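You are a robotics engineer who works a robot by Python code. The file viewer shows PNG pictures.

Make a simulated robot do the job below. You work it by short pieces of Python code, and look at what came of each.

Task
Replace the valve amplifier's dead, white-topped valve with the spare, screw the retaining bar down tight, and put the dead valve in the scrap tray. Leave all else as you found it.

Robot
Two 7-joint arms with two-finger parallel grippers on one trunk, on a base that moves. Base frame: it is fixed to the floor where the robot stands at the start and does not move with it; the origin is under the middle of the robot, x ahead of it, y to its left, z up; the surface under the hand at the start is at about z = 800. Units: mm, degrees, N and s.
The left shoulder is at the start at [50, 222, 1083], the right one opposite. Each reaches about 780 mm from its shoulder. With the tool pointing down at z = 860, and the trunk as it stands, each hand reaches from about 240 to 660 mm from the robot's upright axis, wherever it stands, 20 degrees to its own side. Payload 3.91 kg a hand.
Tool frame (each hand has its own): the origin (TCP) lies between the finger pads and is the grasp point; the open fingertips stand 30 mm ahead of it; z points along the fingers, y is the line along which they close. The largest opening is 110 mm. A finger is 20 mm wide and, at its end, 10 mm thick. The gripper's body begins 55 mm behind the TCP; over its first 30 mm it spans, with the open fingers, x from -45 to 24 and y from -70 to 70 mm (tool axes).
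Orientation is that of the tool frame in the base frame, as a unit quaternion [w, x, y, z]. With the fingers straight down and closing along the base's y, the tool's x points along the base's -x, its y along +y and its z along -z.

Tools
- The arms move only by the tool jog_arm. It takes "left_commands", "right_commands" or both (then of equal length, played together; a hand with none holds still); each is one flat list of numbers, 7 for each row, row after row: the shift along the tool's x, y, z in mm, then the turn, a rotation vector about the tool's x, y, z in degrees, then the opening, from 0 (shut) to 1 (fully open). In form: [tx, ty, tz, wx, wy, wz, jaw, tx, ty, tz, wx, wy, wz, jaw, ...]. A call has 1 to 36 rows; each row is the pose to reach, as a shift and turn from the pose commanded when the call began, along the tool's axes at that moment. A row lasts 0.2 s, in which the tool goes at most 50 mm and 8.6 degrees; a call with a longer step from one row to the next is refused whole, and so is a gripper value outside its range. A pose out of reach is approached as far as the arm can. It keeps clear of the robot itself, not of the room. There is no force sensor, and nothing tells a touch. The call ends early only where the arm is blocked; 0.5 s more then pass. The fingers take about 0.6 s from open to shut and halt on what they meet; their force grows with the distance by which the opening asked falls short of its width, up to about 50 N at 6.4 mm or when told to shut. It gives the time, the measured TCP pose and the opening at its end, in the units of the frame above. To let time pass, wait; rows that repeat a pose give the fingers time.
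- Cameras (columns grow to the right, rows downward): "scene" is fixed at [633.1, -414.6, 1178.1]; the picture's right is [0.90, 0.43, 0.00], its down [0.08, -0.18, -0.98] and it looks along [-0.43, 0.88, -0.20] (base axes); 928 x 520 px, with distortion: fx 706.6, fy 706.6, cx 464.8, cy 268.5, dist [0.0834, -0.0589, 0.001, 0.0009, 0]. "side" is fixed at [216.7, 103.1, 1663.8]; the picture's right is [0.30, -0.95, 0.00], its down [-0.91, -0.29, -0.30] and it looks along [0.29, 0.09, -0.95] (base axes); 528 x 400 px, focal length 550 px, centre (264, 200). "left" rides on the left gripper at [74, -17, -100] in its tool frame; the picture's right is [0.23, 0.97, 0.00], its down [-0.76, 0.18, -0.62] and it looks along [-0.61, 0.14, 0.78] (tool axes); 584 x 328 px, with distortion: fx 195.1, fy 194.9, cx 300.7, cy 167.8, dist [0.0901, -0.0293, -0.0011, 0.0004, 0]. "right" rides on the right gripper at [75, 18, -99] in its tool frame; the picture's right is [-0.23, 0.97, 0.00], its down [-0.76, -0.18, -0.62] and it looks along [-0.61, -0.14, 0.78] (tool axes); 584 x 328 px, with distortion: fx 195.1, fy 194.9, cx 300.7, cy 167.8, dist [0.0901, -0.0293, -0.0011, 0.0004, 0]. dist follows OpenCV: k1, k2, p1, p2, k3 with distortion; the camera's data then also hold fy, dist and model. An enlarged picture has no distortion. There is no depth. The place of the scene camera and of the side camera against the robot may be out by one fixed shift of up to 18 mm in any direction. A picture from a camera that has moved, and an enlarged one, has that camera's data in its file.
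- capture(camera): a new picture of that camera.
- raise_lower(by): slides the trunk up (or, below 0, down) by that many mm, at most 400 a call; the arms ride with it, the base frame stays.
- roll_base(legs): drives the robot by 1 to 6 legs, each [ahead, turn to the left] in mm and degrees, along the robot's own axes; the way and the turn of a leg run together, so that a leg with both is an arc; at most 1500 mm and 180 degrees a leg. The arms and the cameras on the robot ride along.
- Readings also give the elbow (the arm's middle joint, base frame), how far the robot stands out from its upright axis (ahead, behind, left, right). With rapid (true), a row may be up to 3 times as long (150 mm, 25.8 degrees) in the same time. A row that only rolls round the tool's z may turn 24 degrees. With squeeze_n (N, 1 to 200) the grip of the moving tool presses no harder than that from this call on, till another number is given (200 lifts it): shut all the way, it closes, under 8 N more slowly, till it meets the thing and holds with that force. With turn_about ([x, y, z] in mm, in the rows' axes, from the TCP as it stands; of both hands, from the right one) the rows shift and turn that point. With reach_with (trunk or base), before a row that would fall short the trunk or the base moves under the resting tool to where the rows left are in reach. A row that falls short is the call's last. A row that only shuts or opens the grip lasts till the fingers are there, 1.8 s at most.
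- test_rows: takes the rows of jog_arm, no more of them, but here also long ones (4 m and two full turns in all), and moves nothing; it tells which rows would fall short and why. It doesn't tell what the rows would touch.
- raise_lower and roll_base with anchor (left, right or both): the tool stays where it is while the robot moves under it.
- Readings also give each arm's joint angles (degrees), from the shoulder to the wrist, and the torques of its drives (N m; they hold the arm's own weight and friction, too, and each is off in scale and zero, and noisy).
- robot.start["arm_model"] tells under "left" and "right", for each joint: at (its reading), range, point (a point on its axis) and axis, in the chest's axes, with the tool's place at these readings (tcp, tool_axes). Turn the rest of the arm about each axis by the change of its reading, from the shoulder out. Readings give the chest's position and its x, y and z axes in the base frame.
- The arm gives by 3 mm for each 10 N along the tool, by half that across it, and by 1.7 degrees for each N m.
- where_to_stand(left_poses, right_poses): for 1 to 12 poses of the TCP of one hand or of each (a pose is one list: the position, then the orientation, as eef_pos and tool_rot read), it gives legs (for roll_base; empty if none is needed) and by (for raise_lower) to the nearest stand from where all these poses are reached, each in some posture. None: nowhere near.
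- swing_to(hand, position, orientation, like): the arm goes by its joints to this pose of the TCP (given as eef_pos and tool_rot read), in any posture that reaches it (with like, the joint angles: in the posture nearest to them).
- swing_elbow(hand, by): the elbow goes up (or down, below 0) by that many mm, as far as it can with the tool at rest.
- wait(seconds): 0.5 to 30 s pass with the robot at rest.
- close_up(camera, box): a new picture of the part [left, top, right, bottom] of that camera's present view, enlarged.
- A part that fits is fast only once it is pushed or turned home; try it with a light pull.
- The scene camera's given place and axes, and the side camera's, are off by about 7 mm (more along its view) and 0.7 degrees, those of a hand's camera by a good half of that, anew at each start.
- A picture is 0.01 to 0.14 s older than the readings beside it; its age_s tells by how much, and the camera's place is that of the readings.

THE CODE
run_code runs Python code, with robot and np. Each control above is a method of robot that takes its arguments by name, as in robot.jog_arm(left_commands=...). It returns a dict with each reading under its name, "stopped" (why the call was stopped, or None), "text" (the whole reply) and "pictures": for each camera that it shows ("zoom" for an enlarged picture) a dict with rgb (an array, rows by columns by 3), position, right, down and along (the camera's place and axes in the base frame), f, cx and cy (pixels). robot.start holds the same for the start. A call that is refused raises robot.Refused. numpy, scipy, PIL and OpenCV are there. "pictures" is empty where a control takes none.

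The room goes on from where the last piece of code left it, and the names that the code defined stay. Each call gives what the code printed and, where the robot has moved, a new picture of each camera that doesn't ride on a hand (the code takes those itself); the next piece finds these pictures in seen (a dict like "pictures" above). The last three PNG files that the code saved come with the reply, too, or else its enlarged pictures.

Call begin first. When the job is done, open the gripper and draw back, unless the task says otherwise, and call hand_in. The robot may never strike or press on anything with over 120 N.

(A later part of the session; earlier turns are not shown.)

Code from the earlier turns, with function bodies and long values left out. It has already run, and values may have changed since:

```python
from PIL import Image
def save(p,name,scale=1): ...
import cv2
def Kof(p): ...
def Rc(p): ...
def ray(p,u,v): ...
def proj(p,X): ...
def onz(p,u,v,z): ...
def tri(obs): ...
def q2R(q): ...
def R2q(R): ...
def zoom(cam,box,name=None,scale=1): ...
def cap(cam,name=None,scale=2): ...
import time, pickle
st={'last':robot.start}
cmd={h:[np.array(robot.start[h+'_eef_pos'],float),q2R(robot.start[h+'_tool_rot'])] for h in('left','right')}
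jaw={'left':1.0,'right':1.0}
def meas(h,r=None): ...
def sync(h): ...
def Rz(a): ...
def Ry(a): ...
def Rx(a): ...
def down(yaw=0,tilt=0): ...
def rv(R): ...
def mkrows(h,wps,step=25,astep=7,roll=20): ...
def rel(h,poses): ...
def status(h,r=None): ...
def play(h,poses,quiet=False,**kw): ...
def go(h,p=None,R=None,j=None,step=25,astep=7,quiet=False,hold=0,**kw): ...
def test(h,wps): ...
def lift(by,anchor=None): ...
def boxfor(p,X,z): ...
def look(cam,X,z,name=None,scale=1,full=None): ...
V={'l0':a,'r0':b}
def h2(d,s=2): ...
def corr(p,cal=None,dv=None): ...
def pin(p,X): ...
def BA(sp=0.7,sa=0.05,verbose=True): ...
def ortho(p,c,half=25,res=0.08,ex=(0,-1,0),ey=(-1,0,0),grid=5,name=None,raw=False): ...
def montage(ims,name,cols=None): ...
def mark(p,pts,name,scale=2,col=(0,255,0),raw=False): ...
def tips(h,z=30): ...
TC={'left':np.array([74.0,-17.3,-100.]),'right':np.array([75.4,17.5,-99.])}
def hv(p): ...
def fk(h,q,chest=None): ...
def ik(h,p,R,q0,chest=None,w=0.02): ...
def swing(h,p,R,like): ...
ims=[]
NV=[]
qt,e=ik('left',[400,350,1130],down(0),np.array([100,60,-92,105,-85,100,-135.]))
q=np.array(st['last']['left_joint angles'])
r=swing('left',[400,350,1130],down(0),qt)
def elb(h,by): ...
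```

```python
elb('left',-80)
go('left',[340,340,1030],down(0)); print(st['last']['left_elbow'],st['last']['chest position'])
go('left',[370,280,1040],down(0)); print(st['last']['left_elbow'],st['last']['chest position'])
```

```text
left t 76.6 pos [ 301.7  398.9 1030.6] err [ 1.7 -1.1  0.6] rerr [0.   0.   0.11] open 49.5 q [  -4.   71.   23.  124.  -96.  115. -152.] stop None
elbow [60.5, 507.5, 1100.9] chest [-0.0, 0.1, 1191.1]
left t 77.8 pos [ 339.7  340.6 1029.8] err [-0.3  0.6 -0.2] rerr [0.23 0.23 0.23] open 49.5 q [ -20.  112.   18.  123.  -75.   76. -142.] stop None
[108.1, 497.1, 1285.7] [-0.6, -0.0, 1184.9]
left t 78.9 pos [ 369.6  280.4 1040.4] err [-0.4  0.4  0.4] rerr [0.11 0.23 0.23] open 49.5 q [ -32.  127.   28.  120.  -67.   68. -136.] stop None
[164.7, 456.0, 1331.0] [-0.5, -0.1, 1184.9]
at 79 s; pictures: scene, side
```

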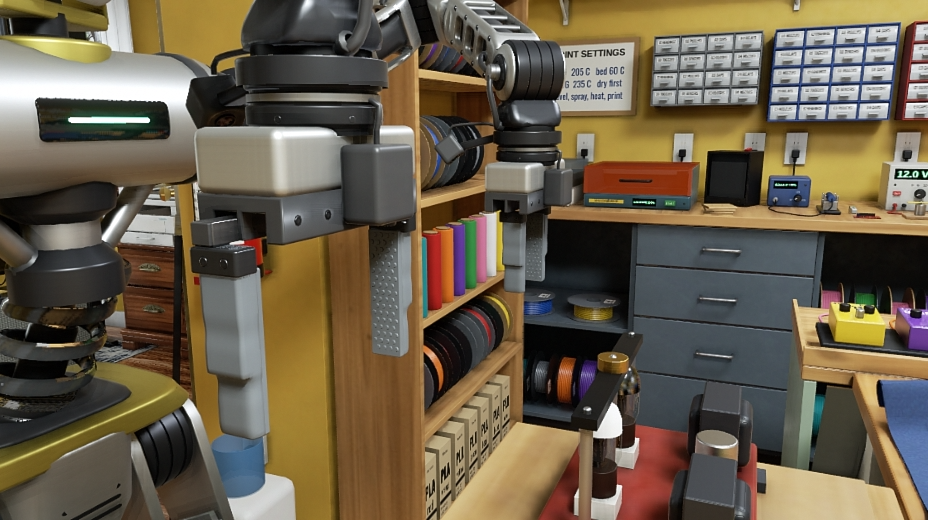

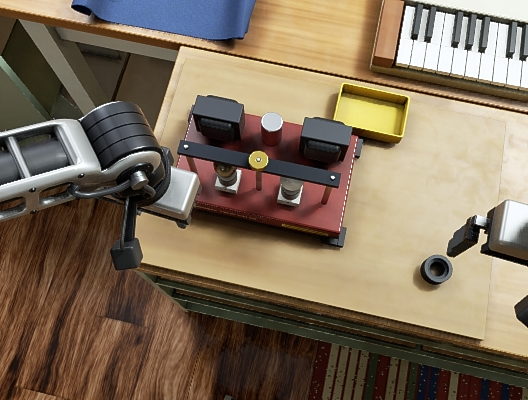

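```python
def wr(w,R): return np.array(w,float)+190*R[:,2]
Rt=down(0,55)
go('left',wr([300,400,1210],down(0)),down(0),quiet=True)
go('left',wr([300,400,1210],Rt),Rt); print(st['last']['left_elbow'],st['last']['chest position'])
elb('left',-170)
for w in ([330,370,1210],[360,330,1210],[390,290,1220]):
    go('left',wr(w,Rt),Rt); print(st['last']['left_elbow'],st['last']['chest position'])
```

```text
left t 82.6 pos [ 455.1  400.2 1102.7] err [-0.54  0.2   1.68] rerr [-0.05 -0.18 -0.15] open 49.5 q [  -3.   68.   23.  125. -123.   68. -154.] stop None
[62.6, 500.8, 1080.4] [-0.6, -1.0, 1188.0]
left t 83.8 pos [ 455.5  400.1 1102.5] err [-0.14  0.1   1.48] rerr [-0.05 -0.18 -0.15] open 49.5 q [  15.   42.   23.  125. -134.   90. -172.] stop None
elbow [127.1, 424.9, 983.5] chest [-0.3, -1.2, 1188.2]
left t 84.6 pos [ 486.3  369.1 1102.5] err [ 0.66 -0.9   1.48] rerr [ 0.15 -0.03 -0.05] open 49.5 q [  20.   47.    9.  122. -137.   85. -163.] stop None
[138.2, 440.7, 1004.8] [0.0, 0.9, 1188.7]
left t 85.4 pos [ 517.2  330.  1100.4] err [ 1.56  0.   -0.62] rerr [ 0.05 -0.03 -0.1 ] open 49.5 q [  31.   52.   -9.  120. -139.   80. -151.] stop None
[163.8, 456.1, 1040.4] [0.0, 0.9, 1189.2]
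left t 86.5 pos [ 546.5  291.7 1113. ] err [0.86 1.7  1.98] rerr [ 0.05 -0.03 -0.1 ] open 49.5 q [  44.   47.  -22.  115. -143.   83. -148.] stop None
[207.5, 435.4, 1053.4] [-0.1, 1.0, 1189.2]
at 86 s; pictures: scene, side
```

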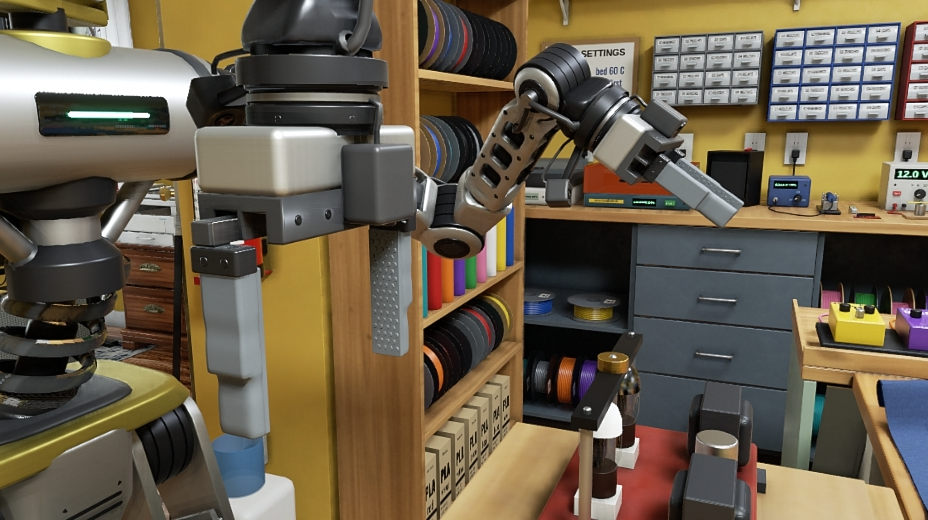

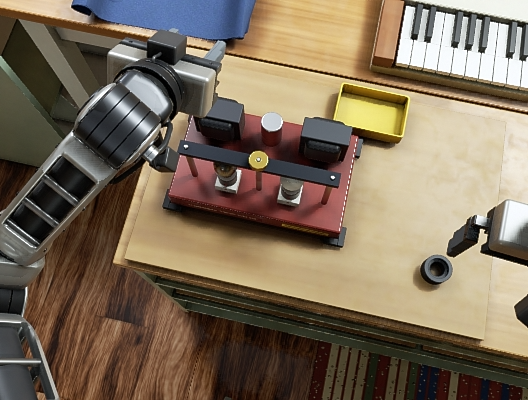

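```python
go('left',wr([470,200,1240],Rt),Rt); print(st['last']['left_elbow'],st['last']['chest position'])
go('left',[489.5,189,1050],down(-5.5)); print(st['last']['left_elbow'],st['last']['chest position'])
go('left',[489.5,189,1012],down(-35.5)); print(st['last']['text'])
ims=[];NV=[]
for yaw in (-35.5,54.5,144.5,234.5):
    go('left',None,down(yaw)); c=look('left',[490,189,974],6); NV.append(c)
    ims.append(ortho(hv(c),[489.5,189,974],18))
montage(ims,'a.png',2)
```

```text
left t 88.0 pos [ 623.8  199.9 1131.3] err [-1.84 -0.1   0.28] rerr [ 0.05 -0.03 -0.1 ] open 49.5 q [  65.   33.  -44.   96. -149.   81. -140.] stop None
[290.9, 369.8, 1094.2] [-0.2, 1.1, 1189.1]
left t 90.1 pos [ 487.4  190.5 1048.5] err [-2.1  1.5 -1.5] rerr [-0.02 -0.34 -0.  ] open 49.5 q [  79.   37.  -64.   90.  -99.  109. -136.] stop None
[297.5, 385.3, 1148.2] [0.0, -1.2, 1185.8]
left t 91.5 pos [ 489.3  188.9 1011.7] err [-0.2 -0.1 -0.3] rerr [-0.14 -0.07 -0.14] open 49.5 q [  81.   39.  -75.   90.  -97.  100. -166.] stop None
clock: 91.5
left_eef_pos: [489.3, 188.9, 1011.7]
left_tool_rot: [0.001, 0.306, 0.952, -0.001]
left_opening: 49.5
left_joint angles: [81.3, 38.9, -74.7, 90.5, -96.8, 99.8, -165.6]
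left_joint torques: [12.18, 1.56, 5.65, 1.12, -0.09, 0.03, 0.0]
left_elbow: [290.9, 392.3, 1157.3]
right_eef_pos: [420.6, -130.8, 1079.6]
right_tool_rot: [0.002, -0.002, 1.0, 0.0]
right_opening: 110.0
right_joint angles: [107.0, 37.4, -95.5, 104.5, 104.2, -91.4, 66.5]
right_joint torques: [12.15, -2.57, 6.81, -1.1, 0.07, -0.09, 0.17]
right_elbow: [288.4, -388.6, 1256.6]
left joints allow a turn about the tool's z of: [0.0, -340.0]
trunk travel left (down, up): [-430.0, 52.0]
robot x, y, heading: [0.0, -0.2, 0.1]
stands out: [541.0, 293.0, 463.0, 448.0]
chest position: [0.0, -1.2, 1186.2]
chest axes: [[1.0, 0.0, 0.0], [0.0, 1.0, 0.0], [0.0, 0.0, 1.0]]
left t 91.8 pos [ 489.4  189.2 1011.7] err [-0.1  0.2 -0.3] rerr [-0.14 -0.07 -0.03] open 49.5 q [  81.   39.  -75.   90.  -97.  100. -166.] stop None
left t 93.3 pos [ 489.5  190.4 1012. ] err [0.  1.4 0. ] rerr [ 0.15 -0.05  0.27] open 49.5 q [ 79.  38. -71.  90. -99. 102. -76.] stop None
left t 94.6 pos [ 489.5  188.2 1010.1] err [ 0.  -0.8 -1.9] rerr [-0.18  0.18 -0.03] open 49.5 q [  78.   38.  -70.   90. -100.  102.   14.] stop None
left t 96.1 pos [ 490.3  187.9 1010.6] err [ 0.8 -1.1 -1.4] rerr [-0.05 -0.15  0.12] open 49.5 q [  78.   38.  -70.   91. -100.  102.  104.] stop None
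at 96 s; pictures: scene, side, a.png
```

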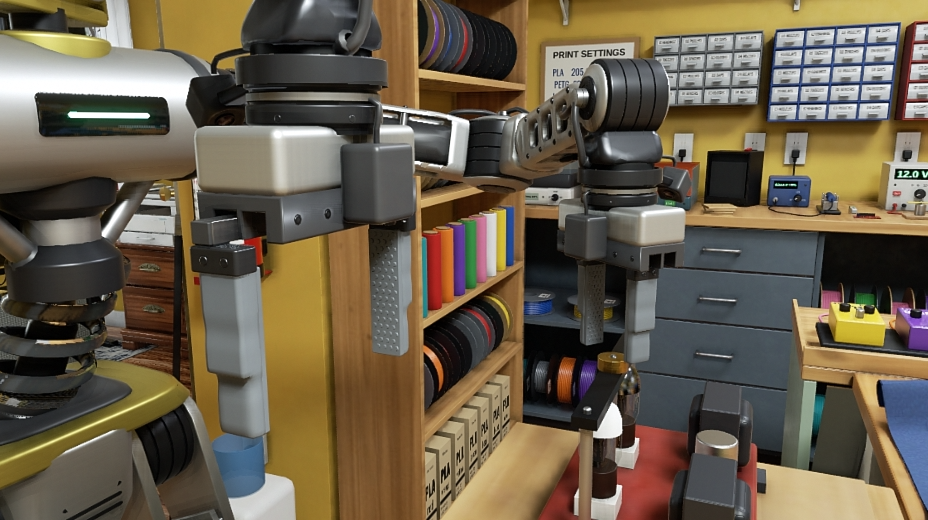

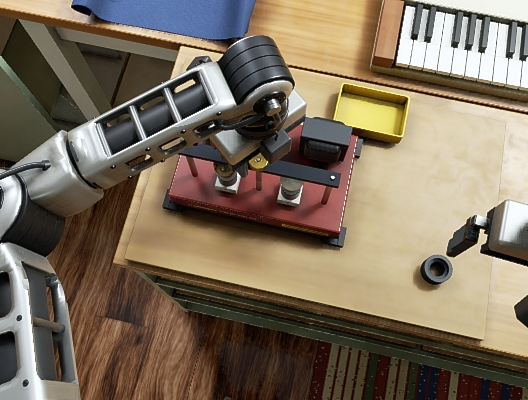

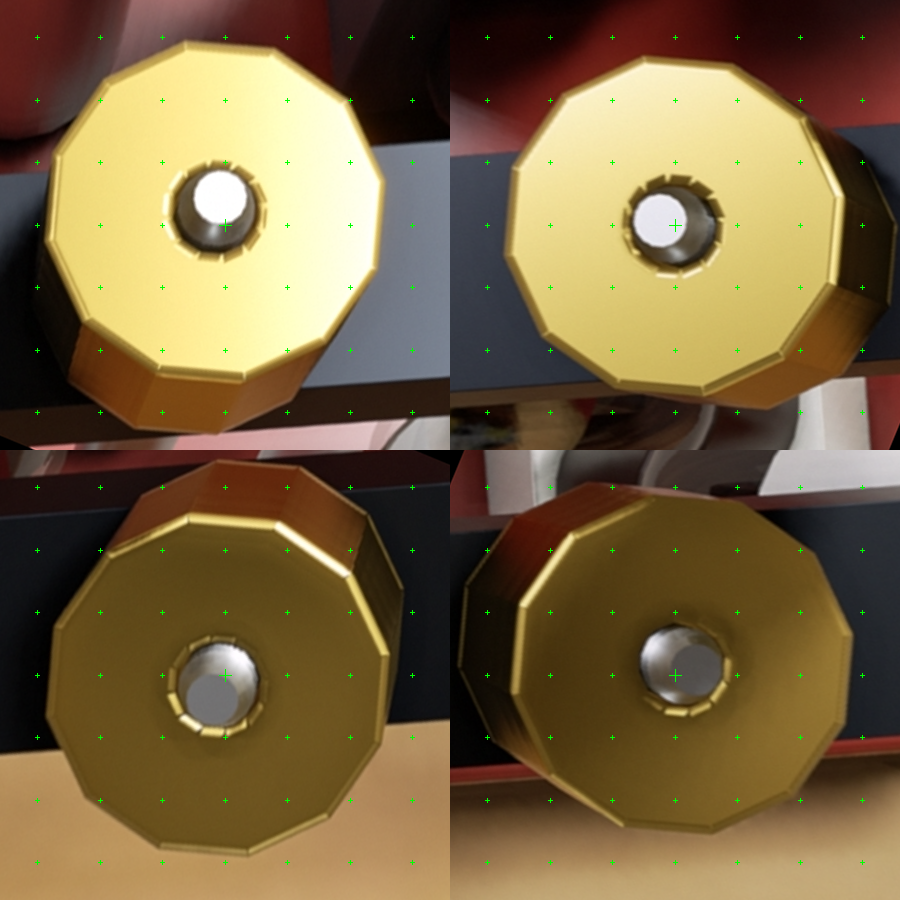

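```python
N=np.array([489.8,189.2])
go('left',None,down(100),quiet=True); go('left',[*N,1012],down(-35.5),j=0.38,quiet=True)
go('left',[*N,997],step=5)
C1=look('scene',[490,189,972],6,'a.png')
b=look('left',[490,189,974],3,'b.png',1.5)
```

```text
left t 103.1 pos [489.9 188.  996.3] err [ 0.1 -1.2 -0.7] rerr [-0.14 -0.07  0.22] open 41.5 q [  82.   40.  -78.   90.  -96.   96. -165.] stop None
at 103 s; pictures: scene, side, a.png, b.png
```

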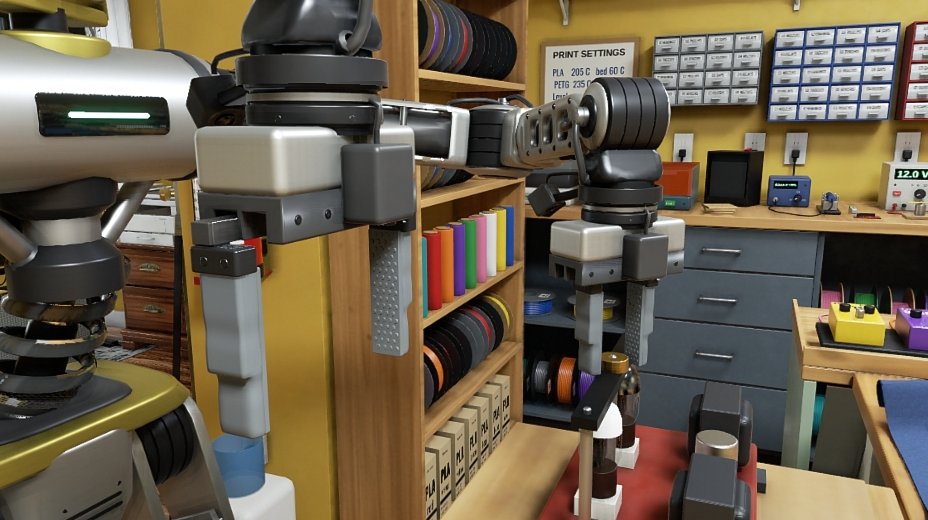

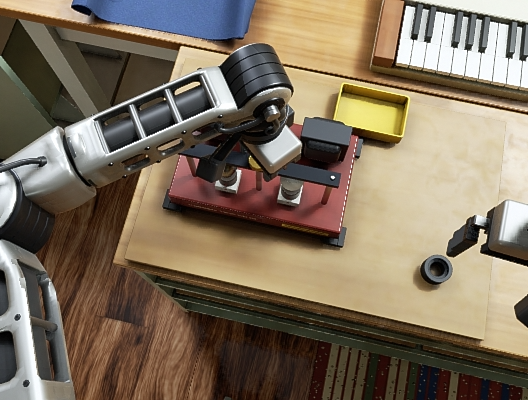

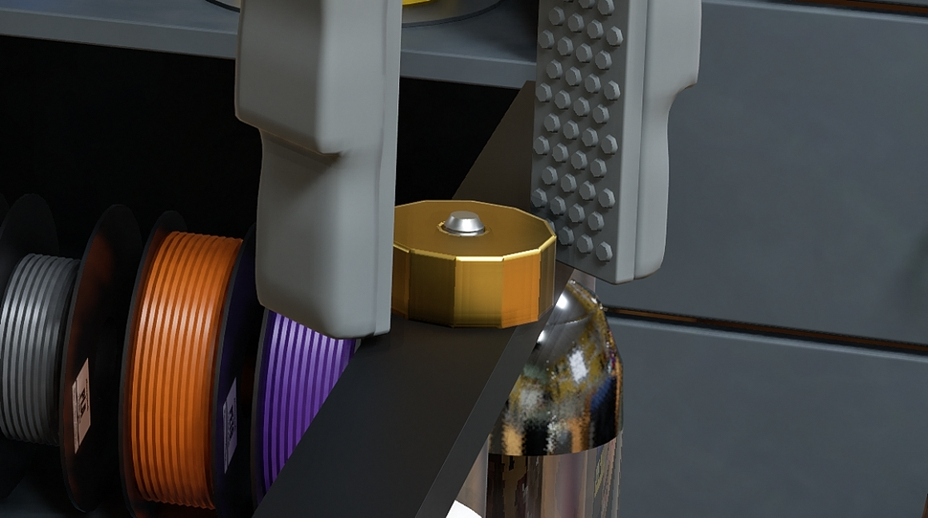

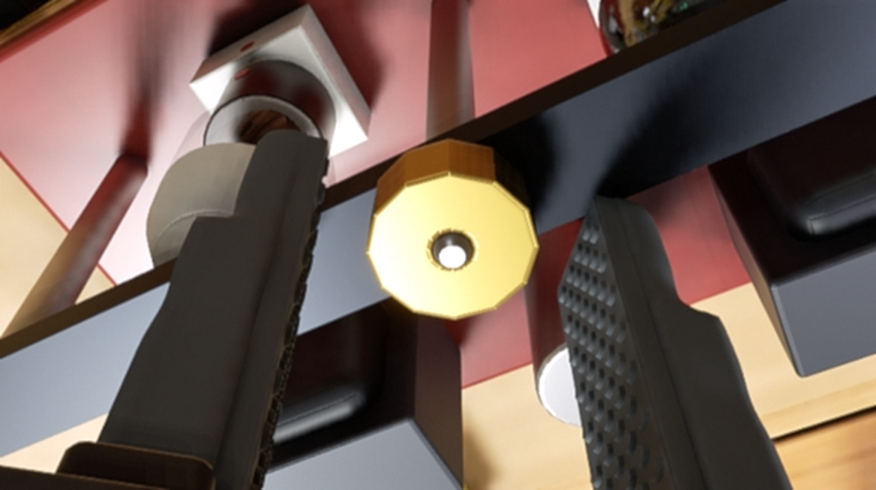

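```python
def turn(h,xy,y0,y1,z0,z1,d=7.5,**kw):
    n=int(np.ceil(abs(y1-y0)/d)); ps=[(np.array([xy[0],xy[1],z0+(z1-z0)*i/n]),down(y0+(y1-y0)*i/n),jaw[h]) for i in range(1,n+1)]
    return play(h,ps,**kw)
def tq(h): print('   tq',st['last'][h+'_joint torques'])
go('left',[*N,996.5],j=0.0,hold=2); tq('left')
turn('left',N,-35.5,-5.5,996.5,996.6,d=5); tq('left')
turn('left',N,-5.5,84.5,996.6,997.0); tq('left')
a=look('scene',[490,189,972],6,'a.png')
turn('left',N,84.5,144.5,997.0,997.3); tq('left')
a=look('scene',[490,189,972],6,'b.png')
b=look('left',[490,189,974],3,'c.png',1.5)
```

```text
left t 104.0 pos [489.6 187.7 996.7] err [-0.2 -1.5  0.2] rerr [0.   0.   0.33] open 24.8 q [  82.   39.  -79.   90.  -96.   96. -165.] stop None
   tq [12.94, 1.03, 5.66, 0.44, -0.39, 0.1, -0.05]
left t 105.6 pos [489.8 188.2 996.7] err [ 0.  -1.   0.1] rerr [-0.01 -0.23  0.11] open 24.8 q [  81.   39.  -78.   90.  -97.   96. -135.] stop None
   tq [11.95, 0.48, 5.39, 1.39, 0.38, 0.37, 0.02]
left t 108.4 pos [490.1 189.9 996.3] err [ 0.3  0.7 -0.7] rerr [ 0.16 -0.01  0.07] open 24.8 q [ 79.  39. -75.  90. -99.  98. -46.] stop None
   tq [11.93, -0.09, 5.91, 1.7, 0.03, -0.35, 0.01]
left t 110.5 pos [488.9 188.8 997. ] err [-0.9 -0.4 -0.3] rerr [0.18 0.18 0.22] open 24.8 q [ 80.  39. -75.  90. -98.  99.  15.] stop None
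   tq [12.18, 1.0, 6.08, 1.6, -0.07, -0.22, 0.01]
at 110 s; pictures: scene, side, a.png, b.png, c.png
```

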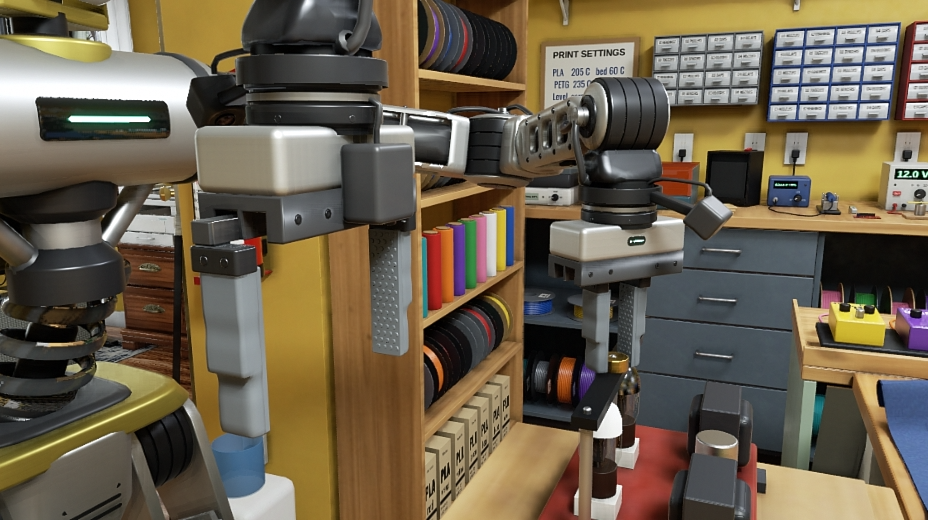

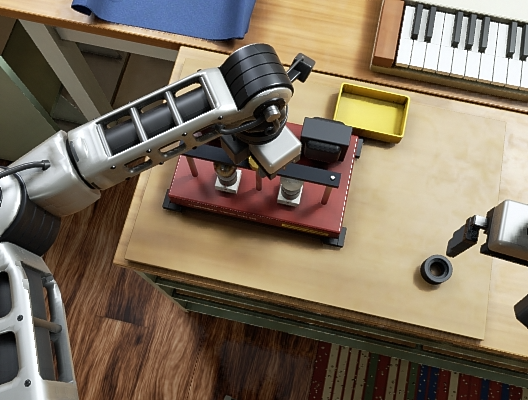

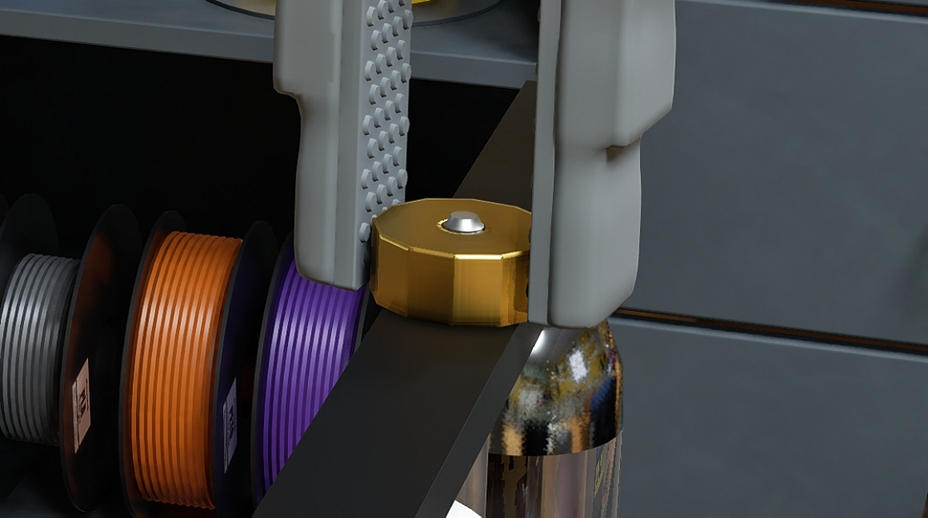

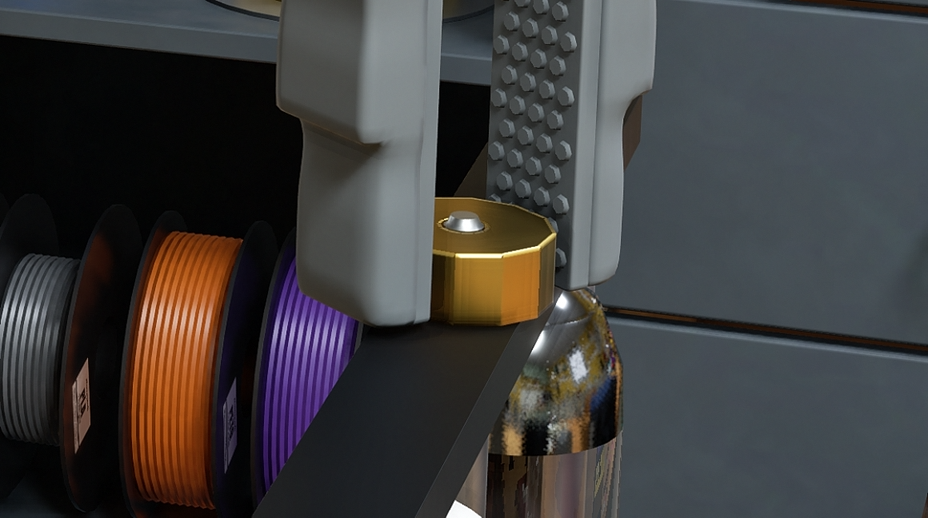

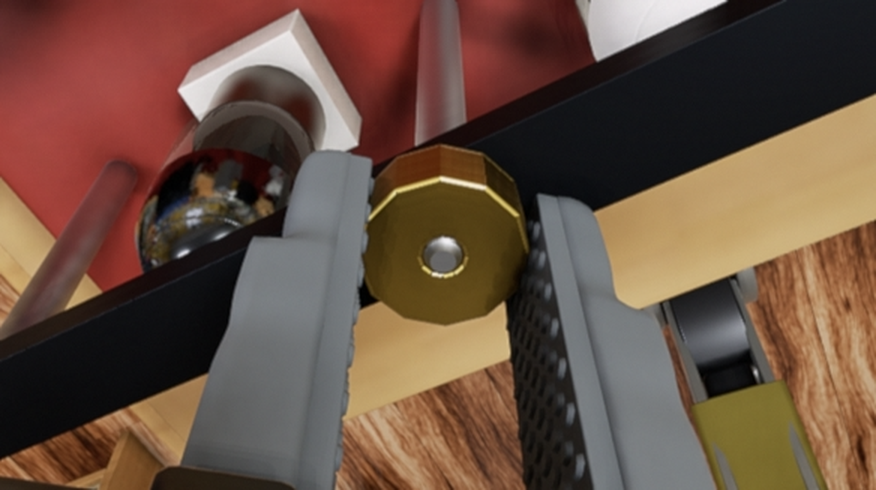

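```python
NB=boxfor(cap('scene'),[490,189,972],6)
def gray(p): return cv2.cvtColor(np.ascontiguousarray(p['rgb']).astype(np.uint8),cv2.COLOR_RGB2GRAY).astype(np.float32)
def gold(p):
    a=np.asarray(p['rgb']).astype(float); return np.clip((a[...,0]+a[...,1]-2*a[...,2])/(a.sum(-1)+20),0,1).astype(np.float32)
def nut_edges(p,cols=(470,490)):
    g=gold(p)[:,cols[0]:cols[1]].mean(1); m=np.where(g[60:340]>0.35)[0]+60
    return m.min(),m.max()
E0=nut_edges(C1); print(E0,nut_edges(a))
def rise(p):
    e=nut_edges(p); return np.array([E0[0]-e[0],E0[1]-e[1]])/6.2
T=180.
def roll(h,y0,y1,**kw): return turn(h,cmd[h][0][:2],y0,y1,cmd[h][0][2],cmd[h][0][2],d=20,**kw)
turn('left',N,144.5,294.5,997.2,997.6,d=12); T+=150; tq('left')
IM=[]
def stroke():
    global T
    go('left',j=0.38,hold=1,quiet=True)
    roll('left',294.5,-35.5,quiet=True)
    z=996.6+T/360
    go('left',[*N,z],quiet=True)
    p=zoom('scene',NB); print('T',T,'rise',rise(p)); IM.append(Image.fromarray(p['rgb'][100:380,330:600].astype(np.uint8)))
    go('left',j=0,hold=1,quiet=True)
    turn('left',N,-35.5,294.5,z,z+330/360+0.2,d=12); T+=330; tq('left')
t0=time.time()
for i in range(3): stroke()
print(time.time()-t0)
montage(IM,'a.png',3)
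p=zoom('scene',NB,'b.png')
```

```text
(np.int64(200), np.int64(327)) (np.int64(200), np.int64(326))
left t 113.4 pos [490.  189.1 997.7] err [ 0.2 -0.1  0.1] rerr [-0.16 -0.03 -0.16] open 24.8 q [  74.   38.  -67.   90. -102.  103.  163.] stop None
   tq [12.45, 2.42, 5.83, 0.72, -0.67, 0.43, 0.0]
T 330.0 rise [0.97 0.48]
left t 126.1 pos [ 489.9  189.7 1000. ] err [0.1  0.5  1.37] rerr [0.12 0.19 0.15] open 25.3 q [  74.   37.  -66.   90. -103.  104.  163.] stop None
   tq [11.65, 0.86, 5.39, 1.91, 0.0, 0.16, -0.01]
T 660.0 rise [1.77 0.81]
left t 139.2 pos [489.6 189.3 999. ] err [-0.2   0.1  -0.55] rerr [-0.19  0.12  0.15] open 25.1 q [  75.   38.  -67.   90. -102.  103.  164.] stop None
   tq [12.23, 0.99, 5.74, 1.46, -0.15, 0.11, 0.01]
T 990.0 rise [2.74 1.13]
left t 152.3 pos [ 489.8  190.2 1001.3] err [0.   1.   0.83] rerr [ 0.1  -0.06 -0.  ] open 24.7 q [  75.   38.  -67.   90. -102.  103.  164.] stop None
   tq [12.37, 1.87, 5.52, 1.84, -0.09, -0.03, 0.0]
63.55201435089111
at 152 s; pictures: scene, side, a.png, b.png
```

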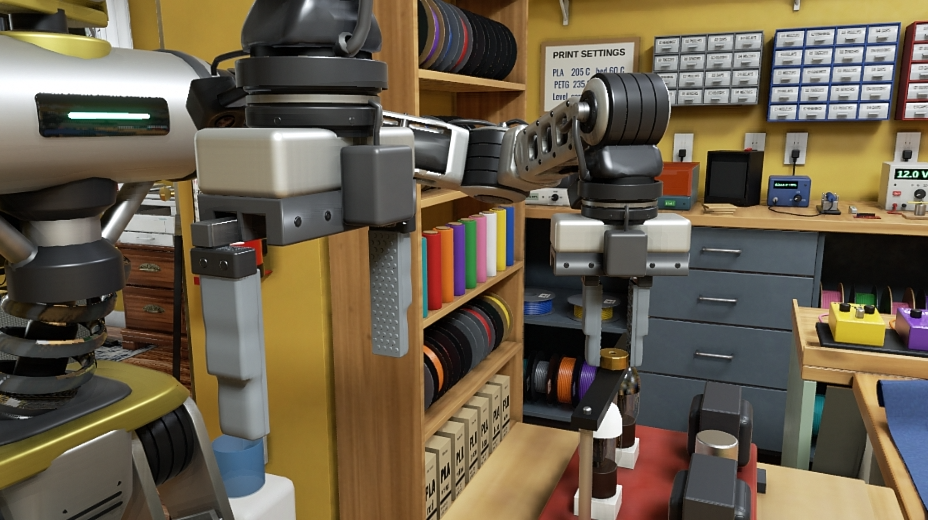

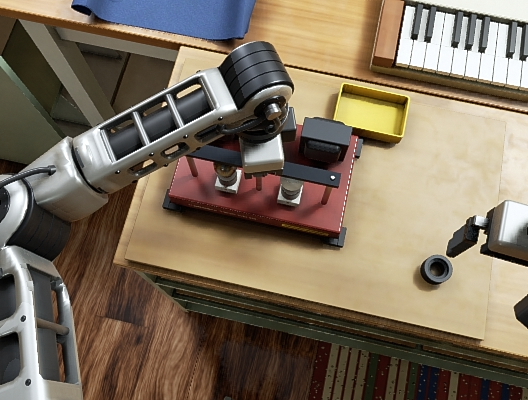

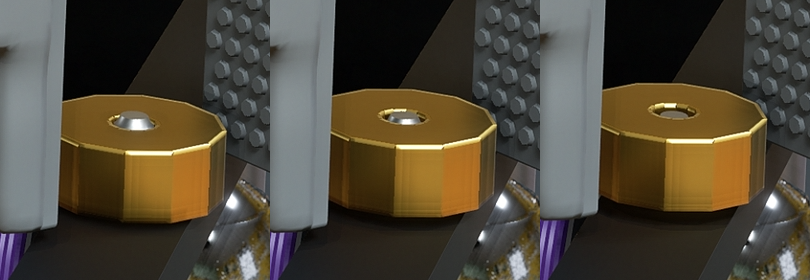

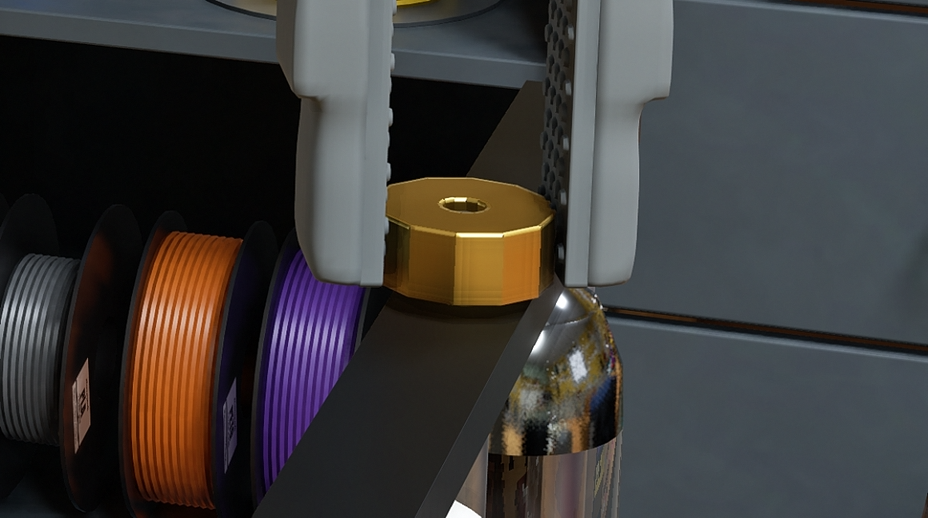

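```python
def pulltest(d=2.5):
    z=cmd['left'][0][2]; r0=rise(zoom('scene',NB))[0]
    go('left',[*N,z+d],quiet=True); p=zoom('scene',NB); r1=rise(p)[0]
    print('pull: expected',round(T/360,2),'before',r0,'after',r1); return r1-T/360>1.0
free=False;IM=[]
for i in range(4):
    if pulltest(): free=True;break
    go('left',[*N,996.6+T/360],quiet=True)
    stroke()
print(free,T)
if IM: montage(IM,'a.png',4)
p=zoom('scene',NB,'b.png')
```

```text
pull: expected 3.67 before 3.5483870967741935 after 3.5483870967741935
T 1320.0 rise [3.71 0.97]
left t 166.1 pos [ 489.2  188.6 1001.7] err [-0.6  -0.6   0.32] rerr [ 0.1  -0.06 -0.  ] open 25.2 q [  75.   38.  -67.   90. -102.  103.  164.] stop None
   tq [12.29, 0.96, 5.79, 1.33, -0.13, 0.14, -0.02]
pull: expected 4.58 before 4.354838709677419 after 5.64516129032258
True 1650.0
at 167 s; pictures: scene, side, a.png, b.png
```

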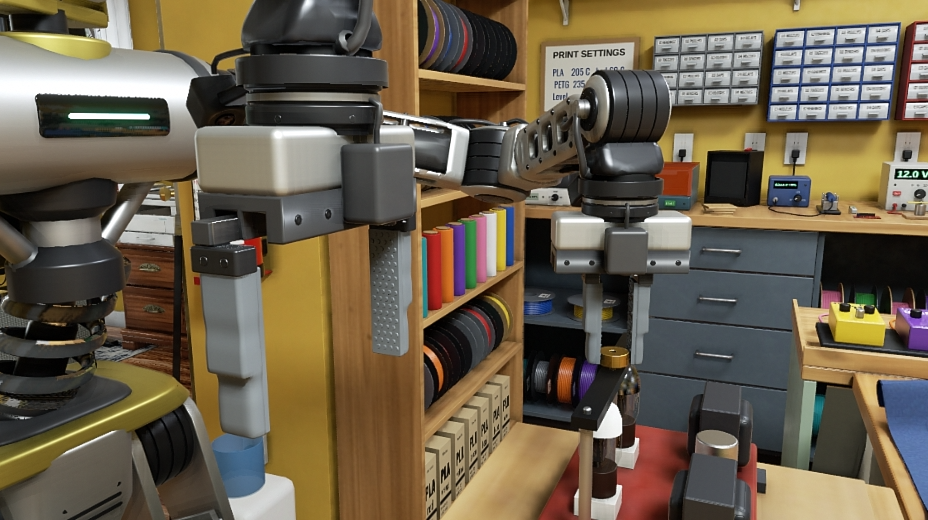

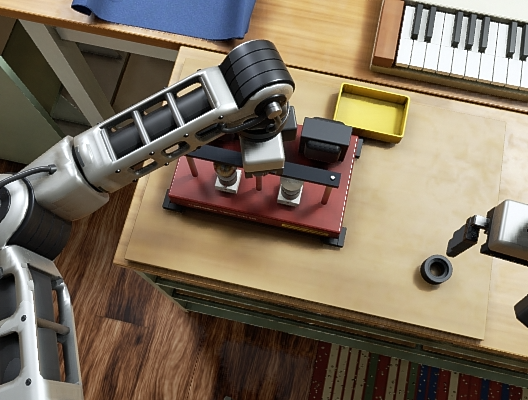

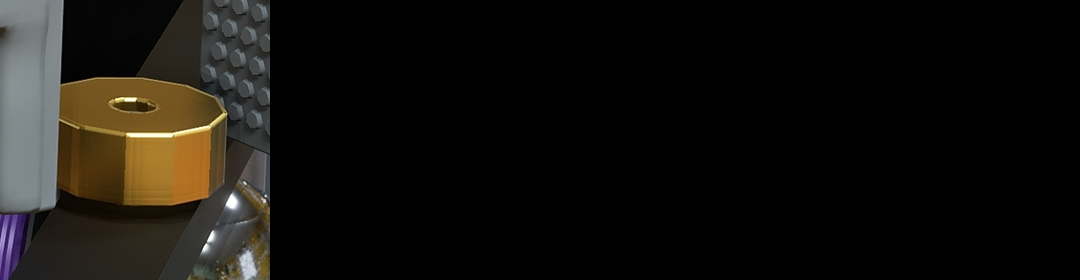

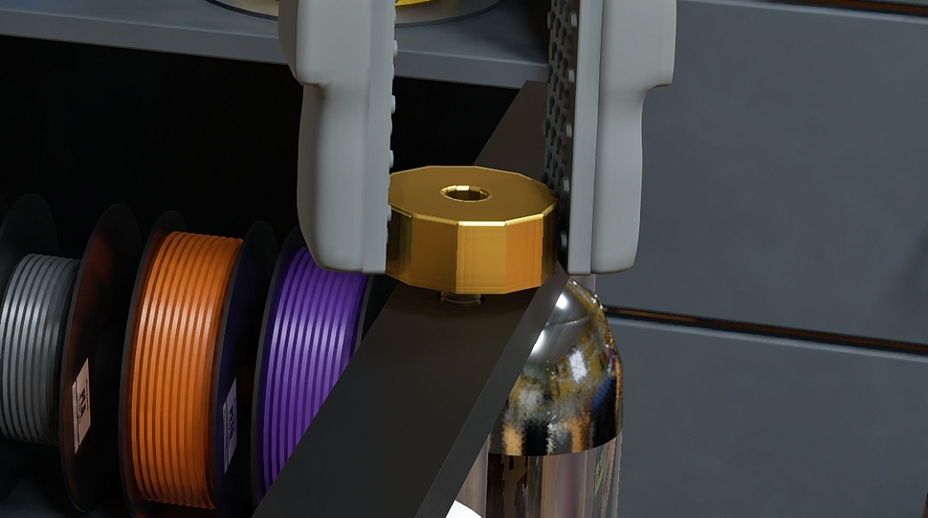

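```python
NUT_REF={'scene_on':p,'cmd_on':cmd['left'][0].copy(),'hand':look('left',cmd['left'][0]+[0,0,-23],6)}
z=cmd['left'][0][2]
go('left',[*N,z+4],step=2); p=zoom('scene',NB); print(rise(p))
if rise(p)[0]>8:
    go('left',[*N,z+12],step=3); p=zoom('scene',NB,'a.png'); print(rise(p)); NUT_REF['scene_up']=p; NUT_REF['cmd_up']=cmd['left'][0].copy()
    go('left',[*N,1040],step=10)
    s=look('side',[420,100,800],1.6,'b.png',2)
```

```text
left t 167.2 pos [ 490.1  188.2 1006.7] err [ 0.3  -1.   -1.18] rerr [ 0.1  -0.06 -0.1 ] open 25.2 q [  75.   37.  -67.   90. -102.  104.  164.] stop None
[9.52 9.19]
left t 168.3 pos [ 490.1  189.8 1017.1] err [0.3  0.6  1.22] rerr [ 0.1  -0.06 -0.1 ] open 25.2 q [  76.   37.  -67.   90. -101.  105.  164.] stop None
[18.55 19.03]
left t 169.2 pos [ 489.4  189.6 1040.5] err [-0.4  0.4  0.5] rerr [ 0.   0.  -0.1] open 25.2 q [ 81.  38. -69.  90. -98. 105. 164.] stop None
at 169 s; pictures: scene, side, a.png, b.png
```

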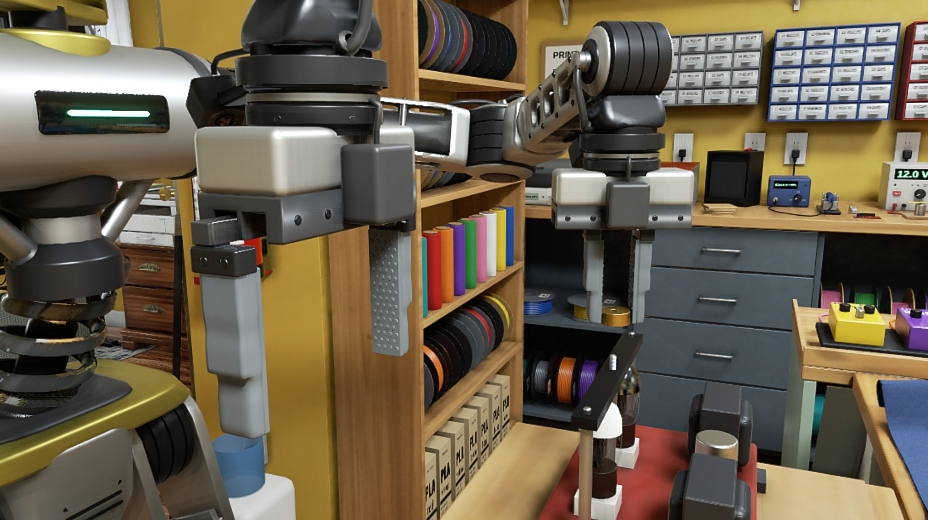

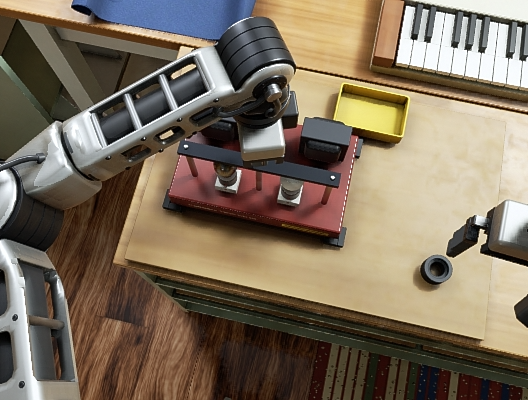

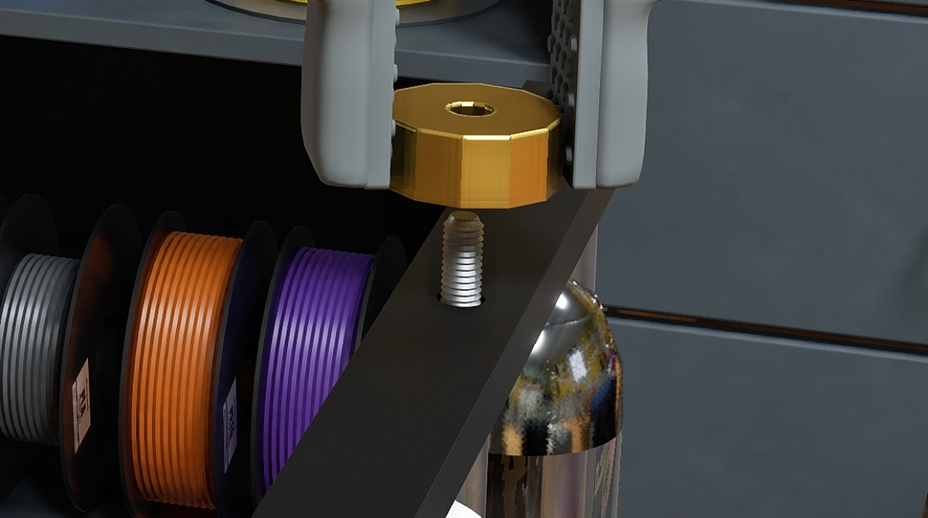

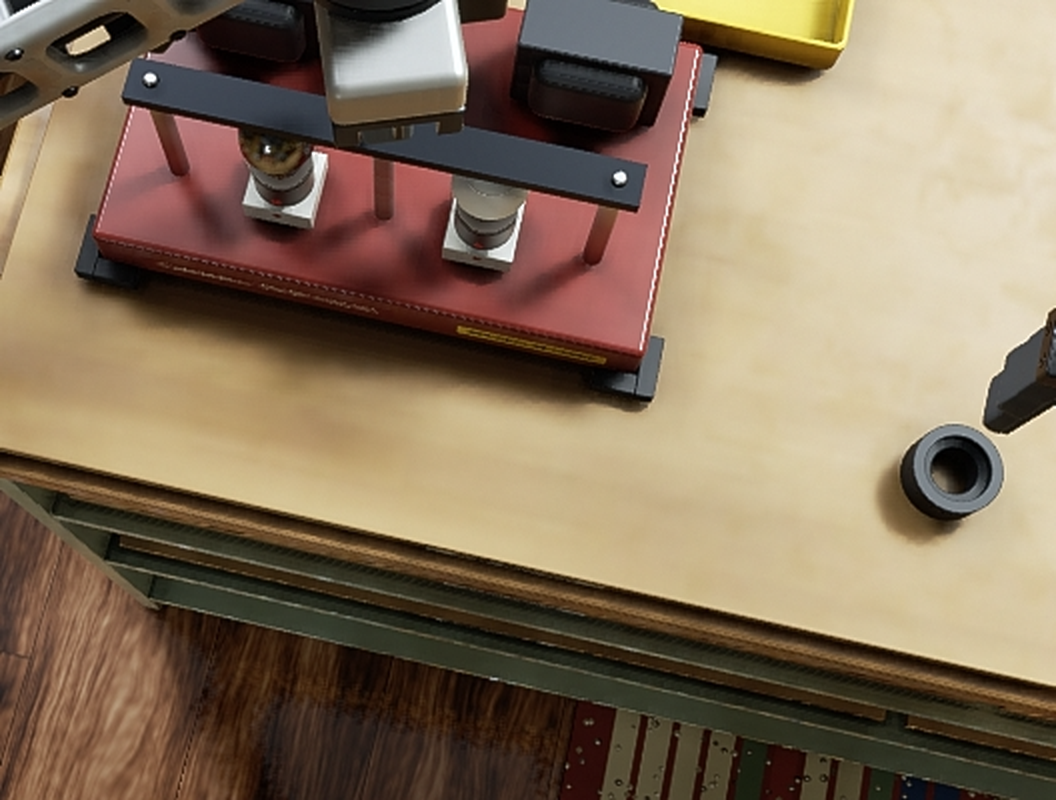

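```python
go('right',[450,-110,1000],down(0))
V['r3']=look('right',[470,-90,810],1.6,'a.png',2)
go('right',[500,-230,1000],down(40))
V['r4']=look('right',[490,-170,810],1.6,'b.png',2)
go('right',[420,-300,1100],down(0))
V['s1']=look('side',[520,-100,810],1.9,'c.png',2)
```

```text
right t 170.5 pos [ 449.8 -108.5  999.6] err [-0.2  1.5 -0.4] rerr [-0.   -0.11  0.23] open 110.0 q [ 97.  31. -99.  98.  95. -84.  65.] stop None
right t 172.1 pos [ 499.4 -232.2  999.3] err [-0.6 -2.2 -0.7] rerr [ 0.24  0.33 -0.01] open 110.0 q [ 96.  44. -99.  88.  95. -85.   3.] stop None
right t 173.8 pos [ 420.4 -301.  1099.8] err [ 0.4 -1.  -0.2] rerr [-0.   -0.23  0.  ] open 110.0 q [110.  62. -97. 104. 102. -99.  42.] stop None
at 174 s; pictures: scene, side, a.png, b.png, c.png
```

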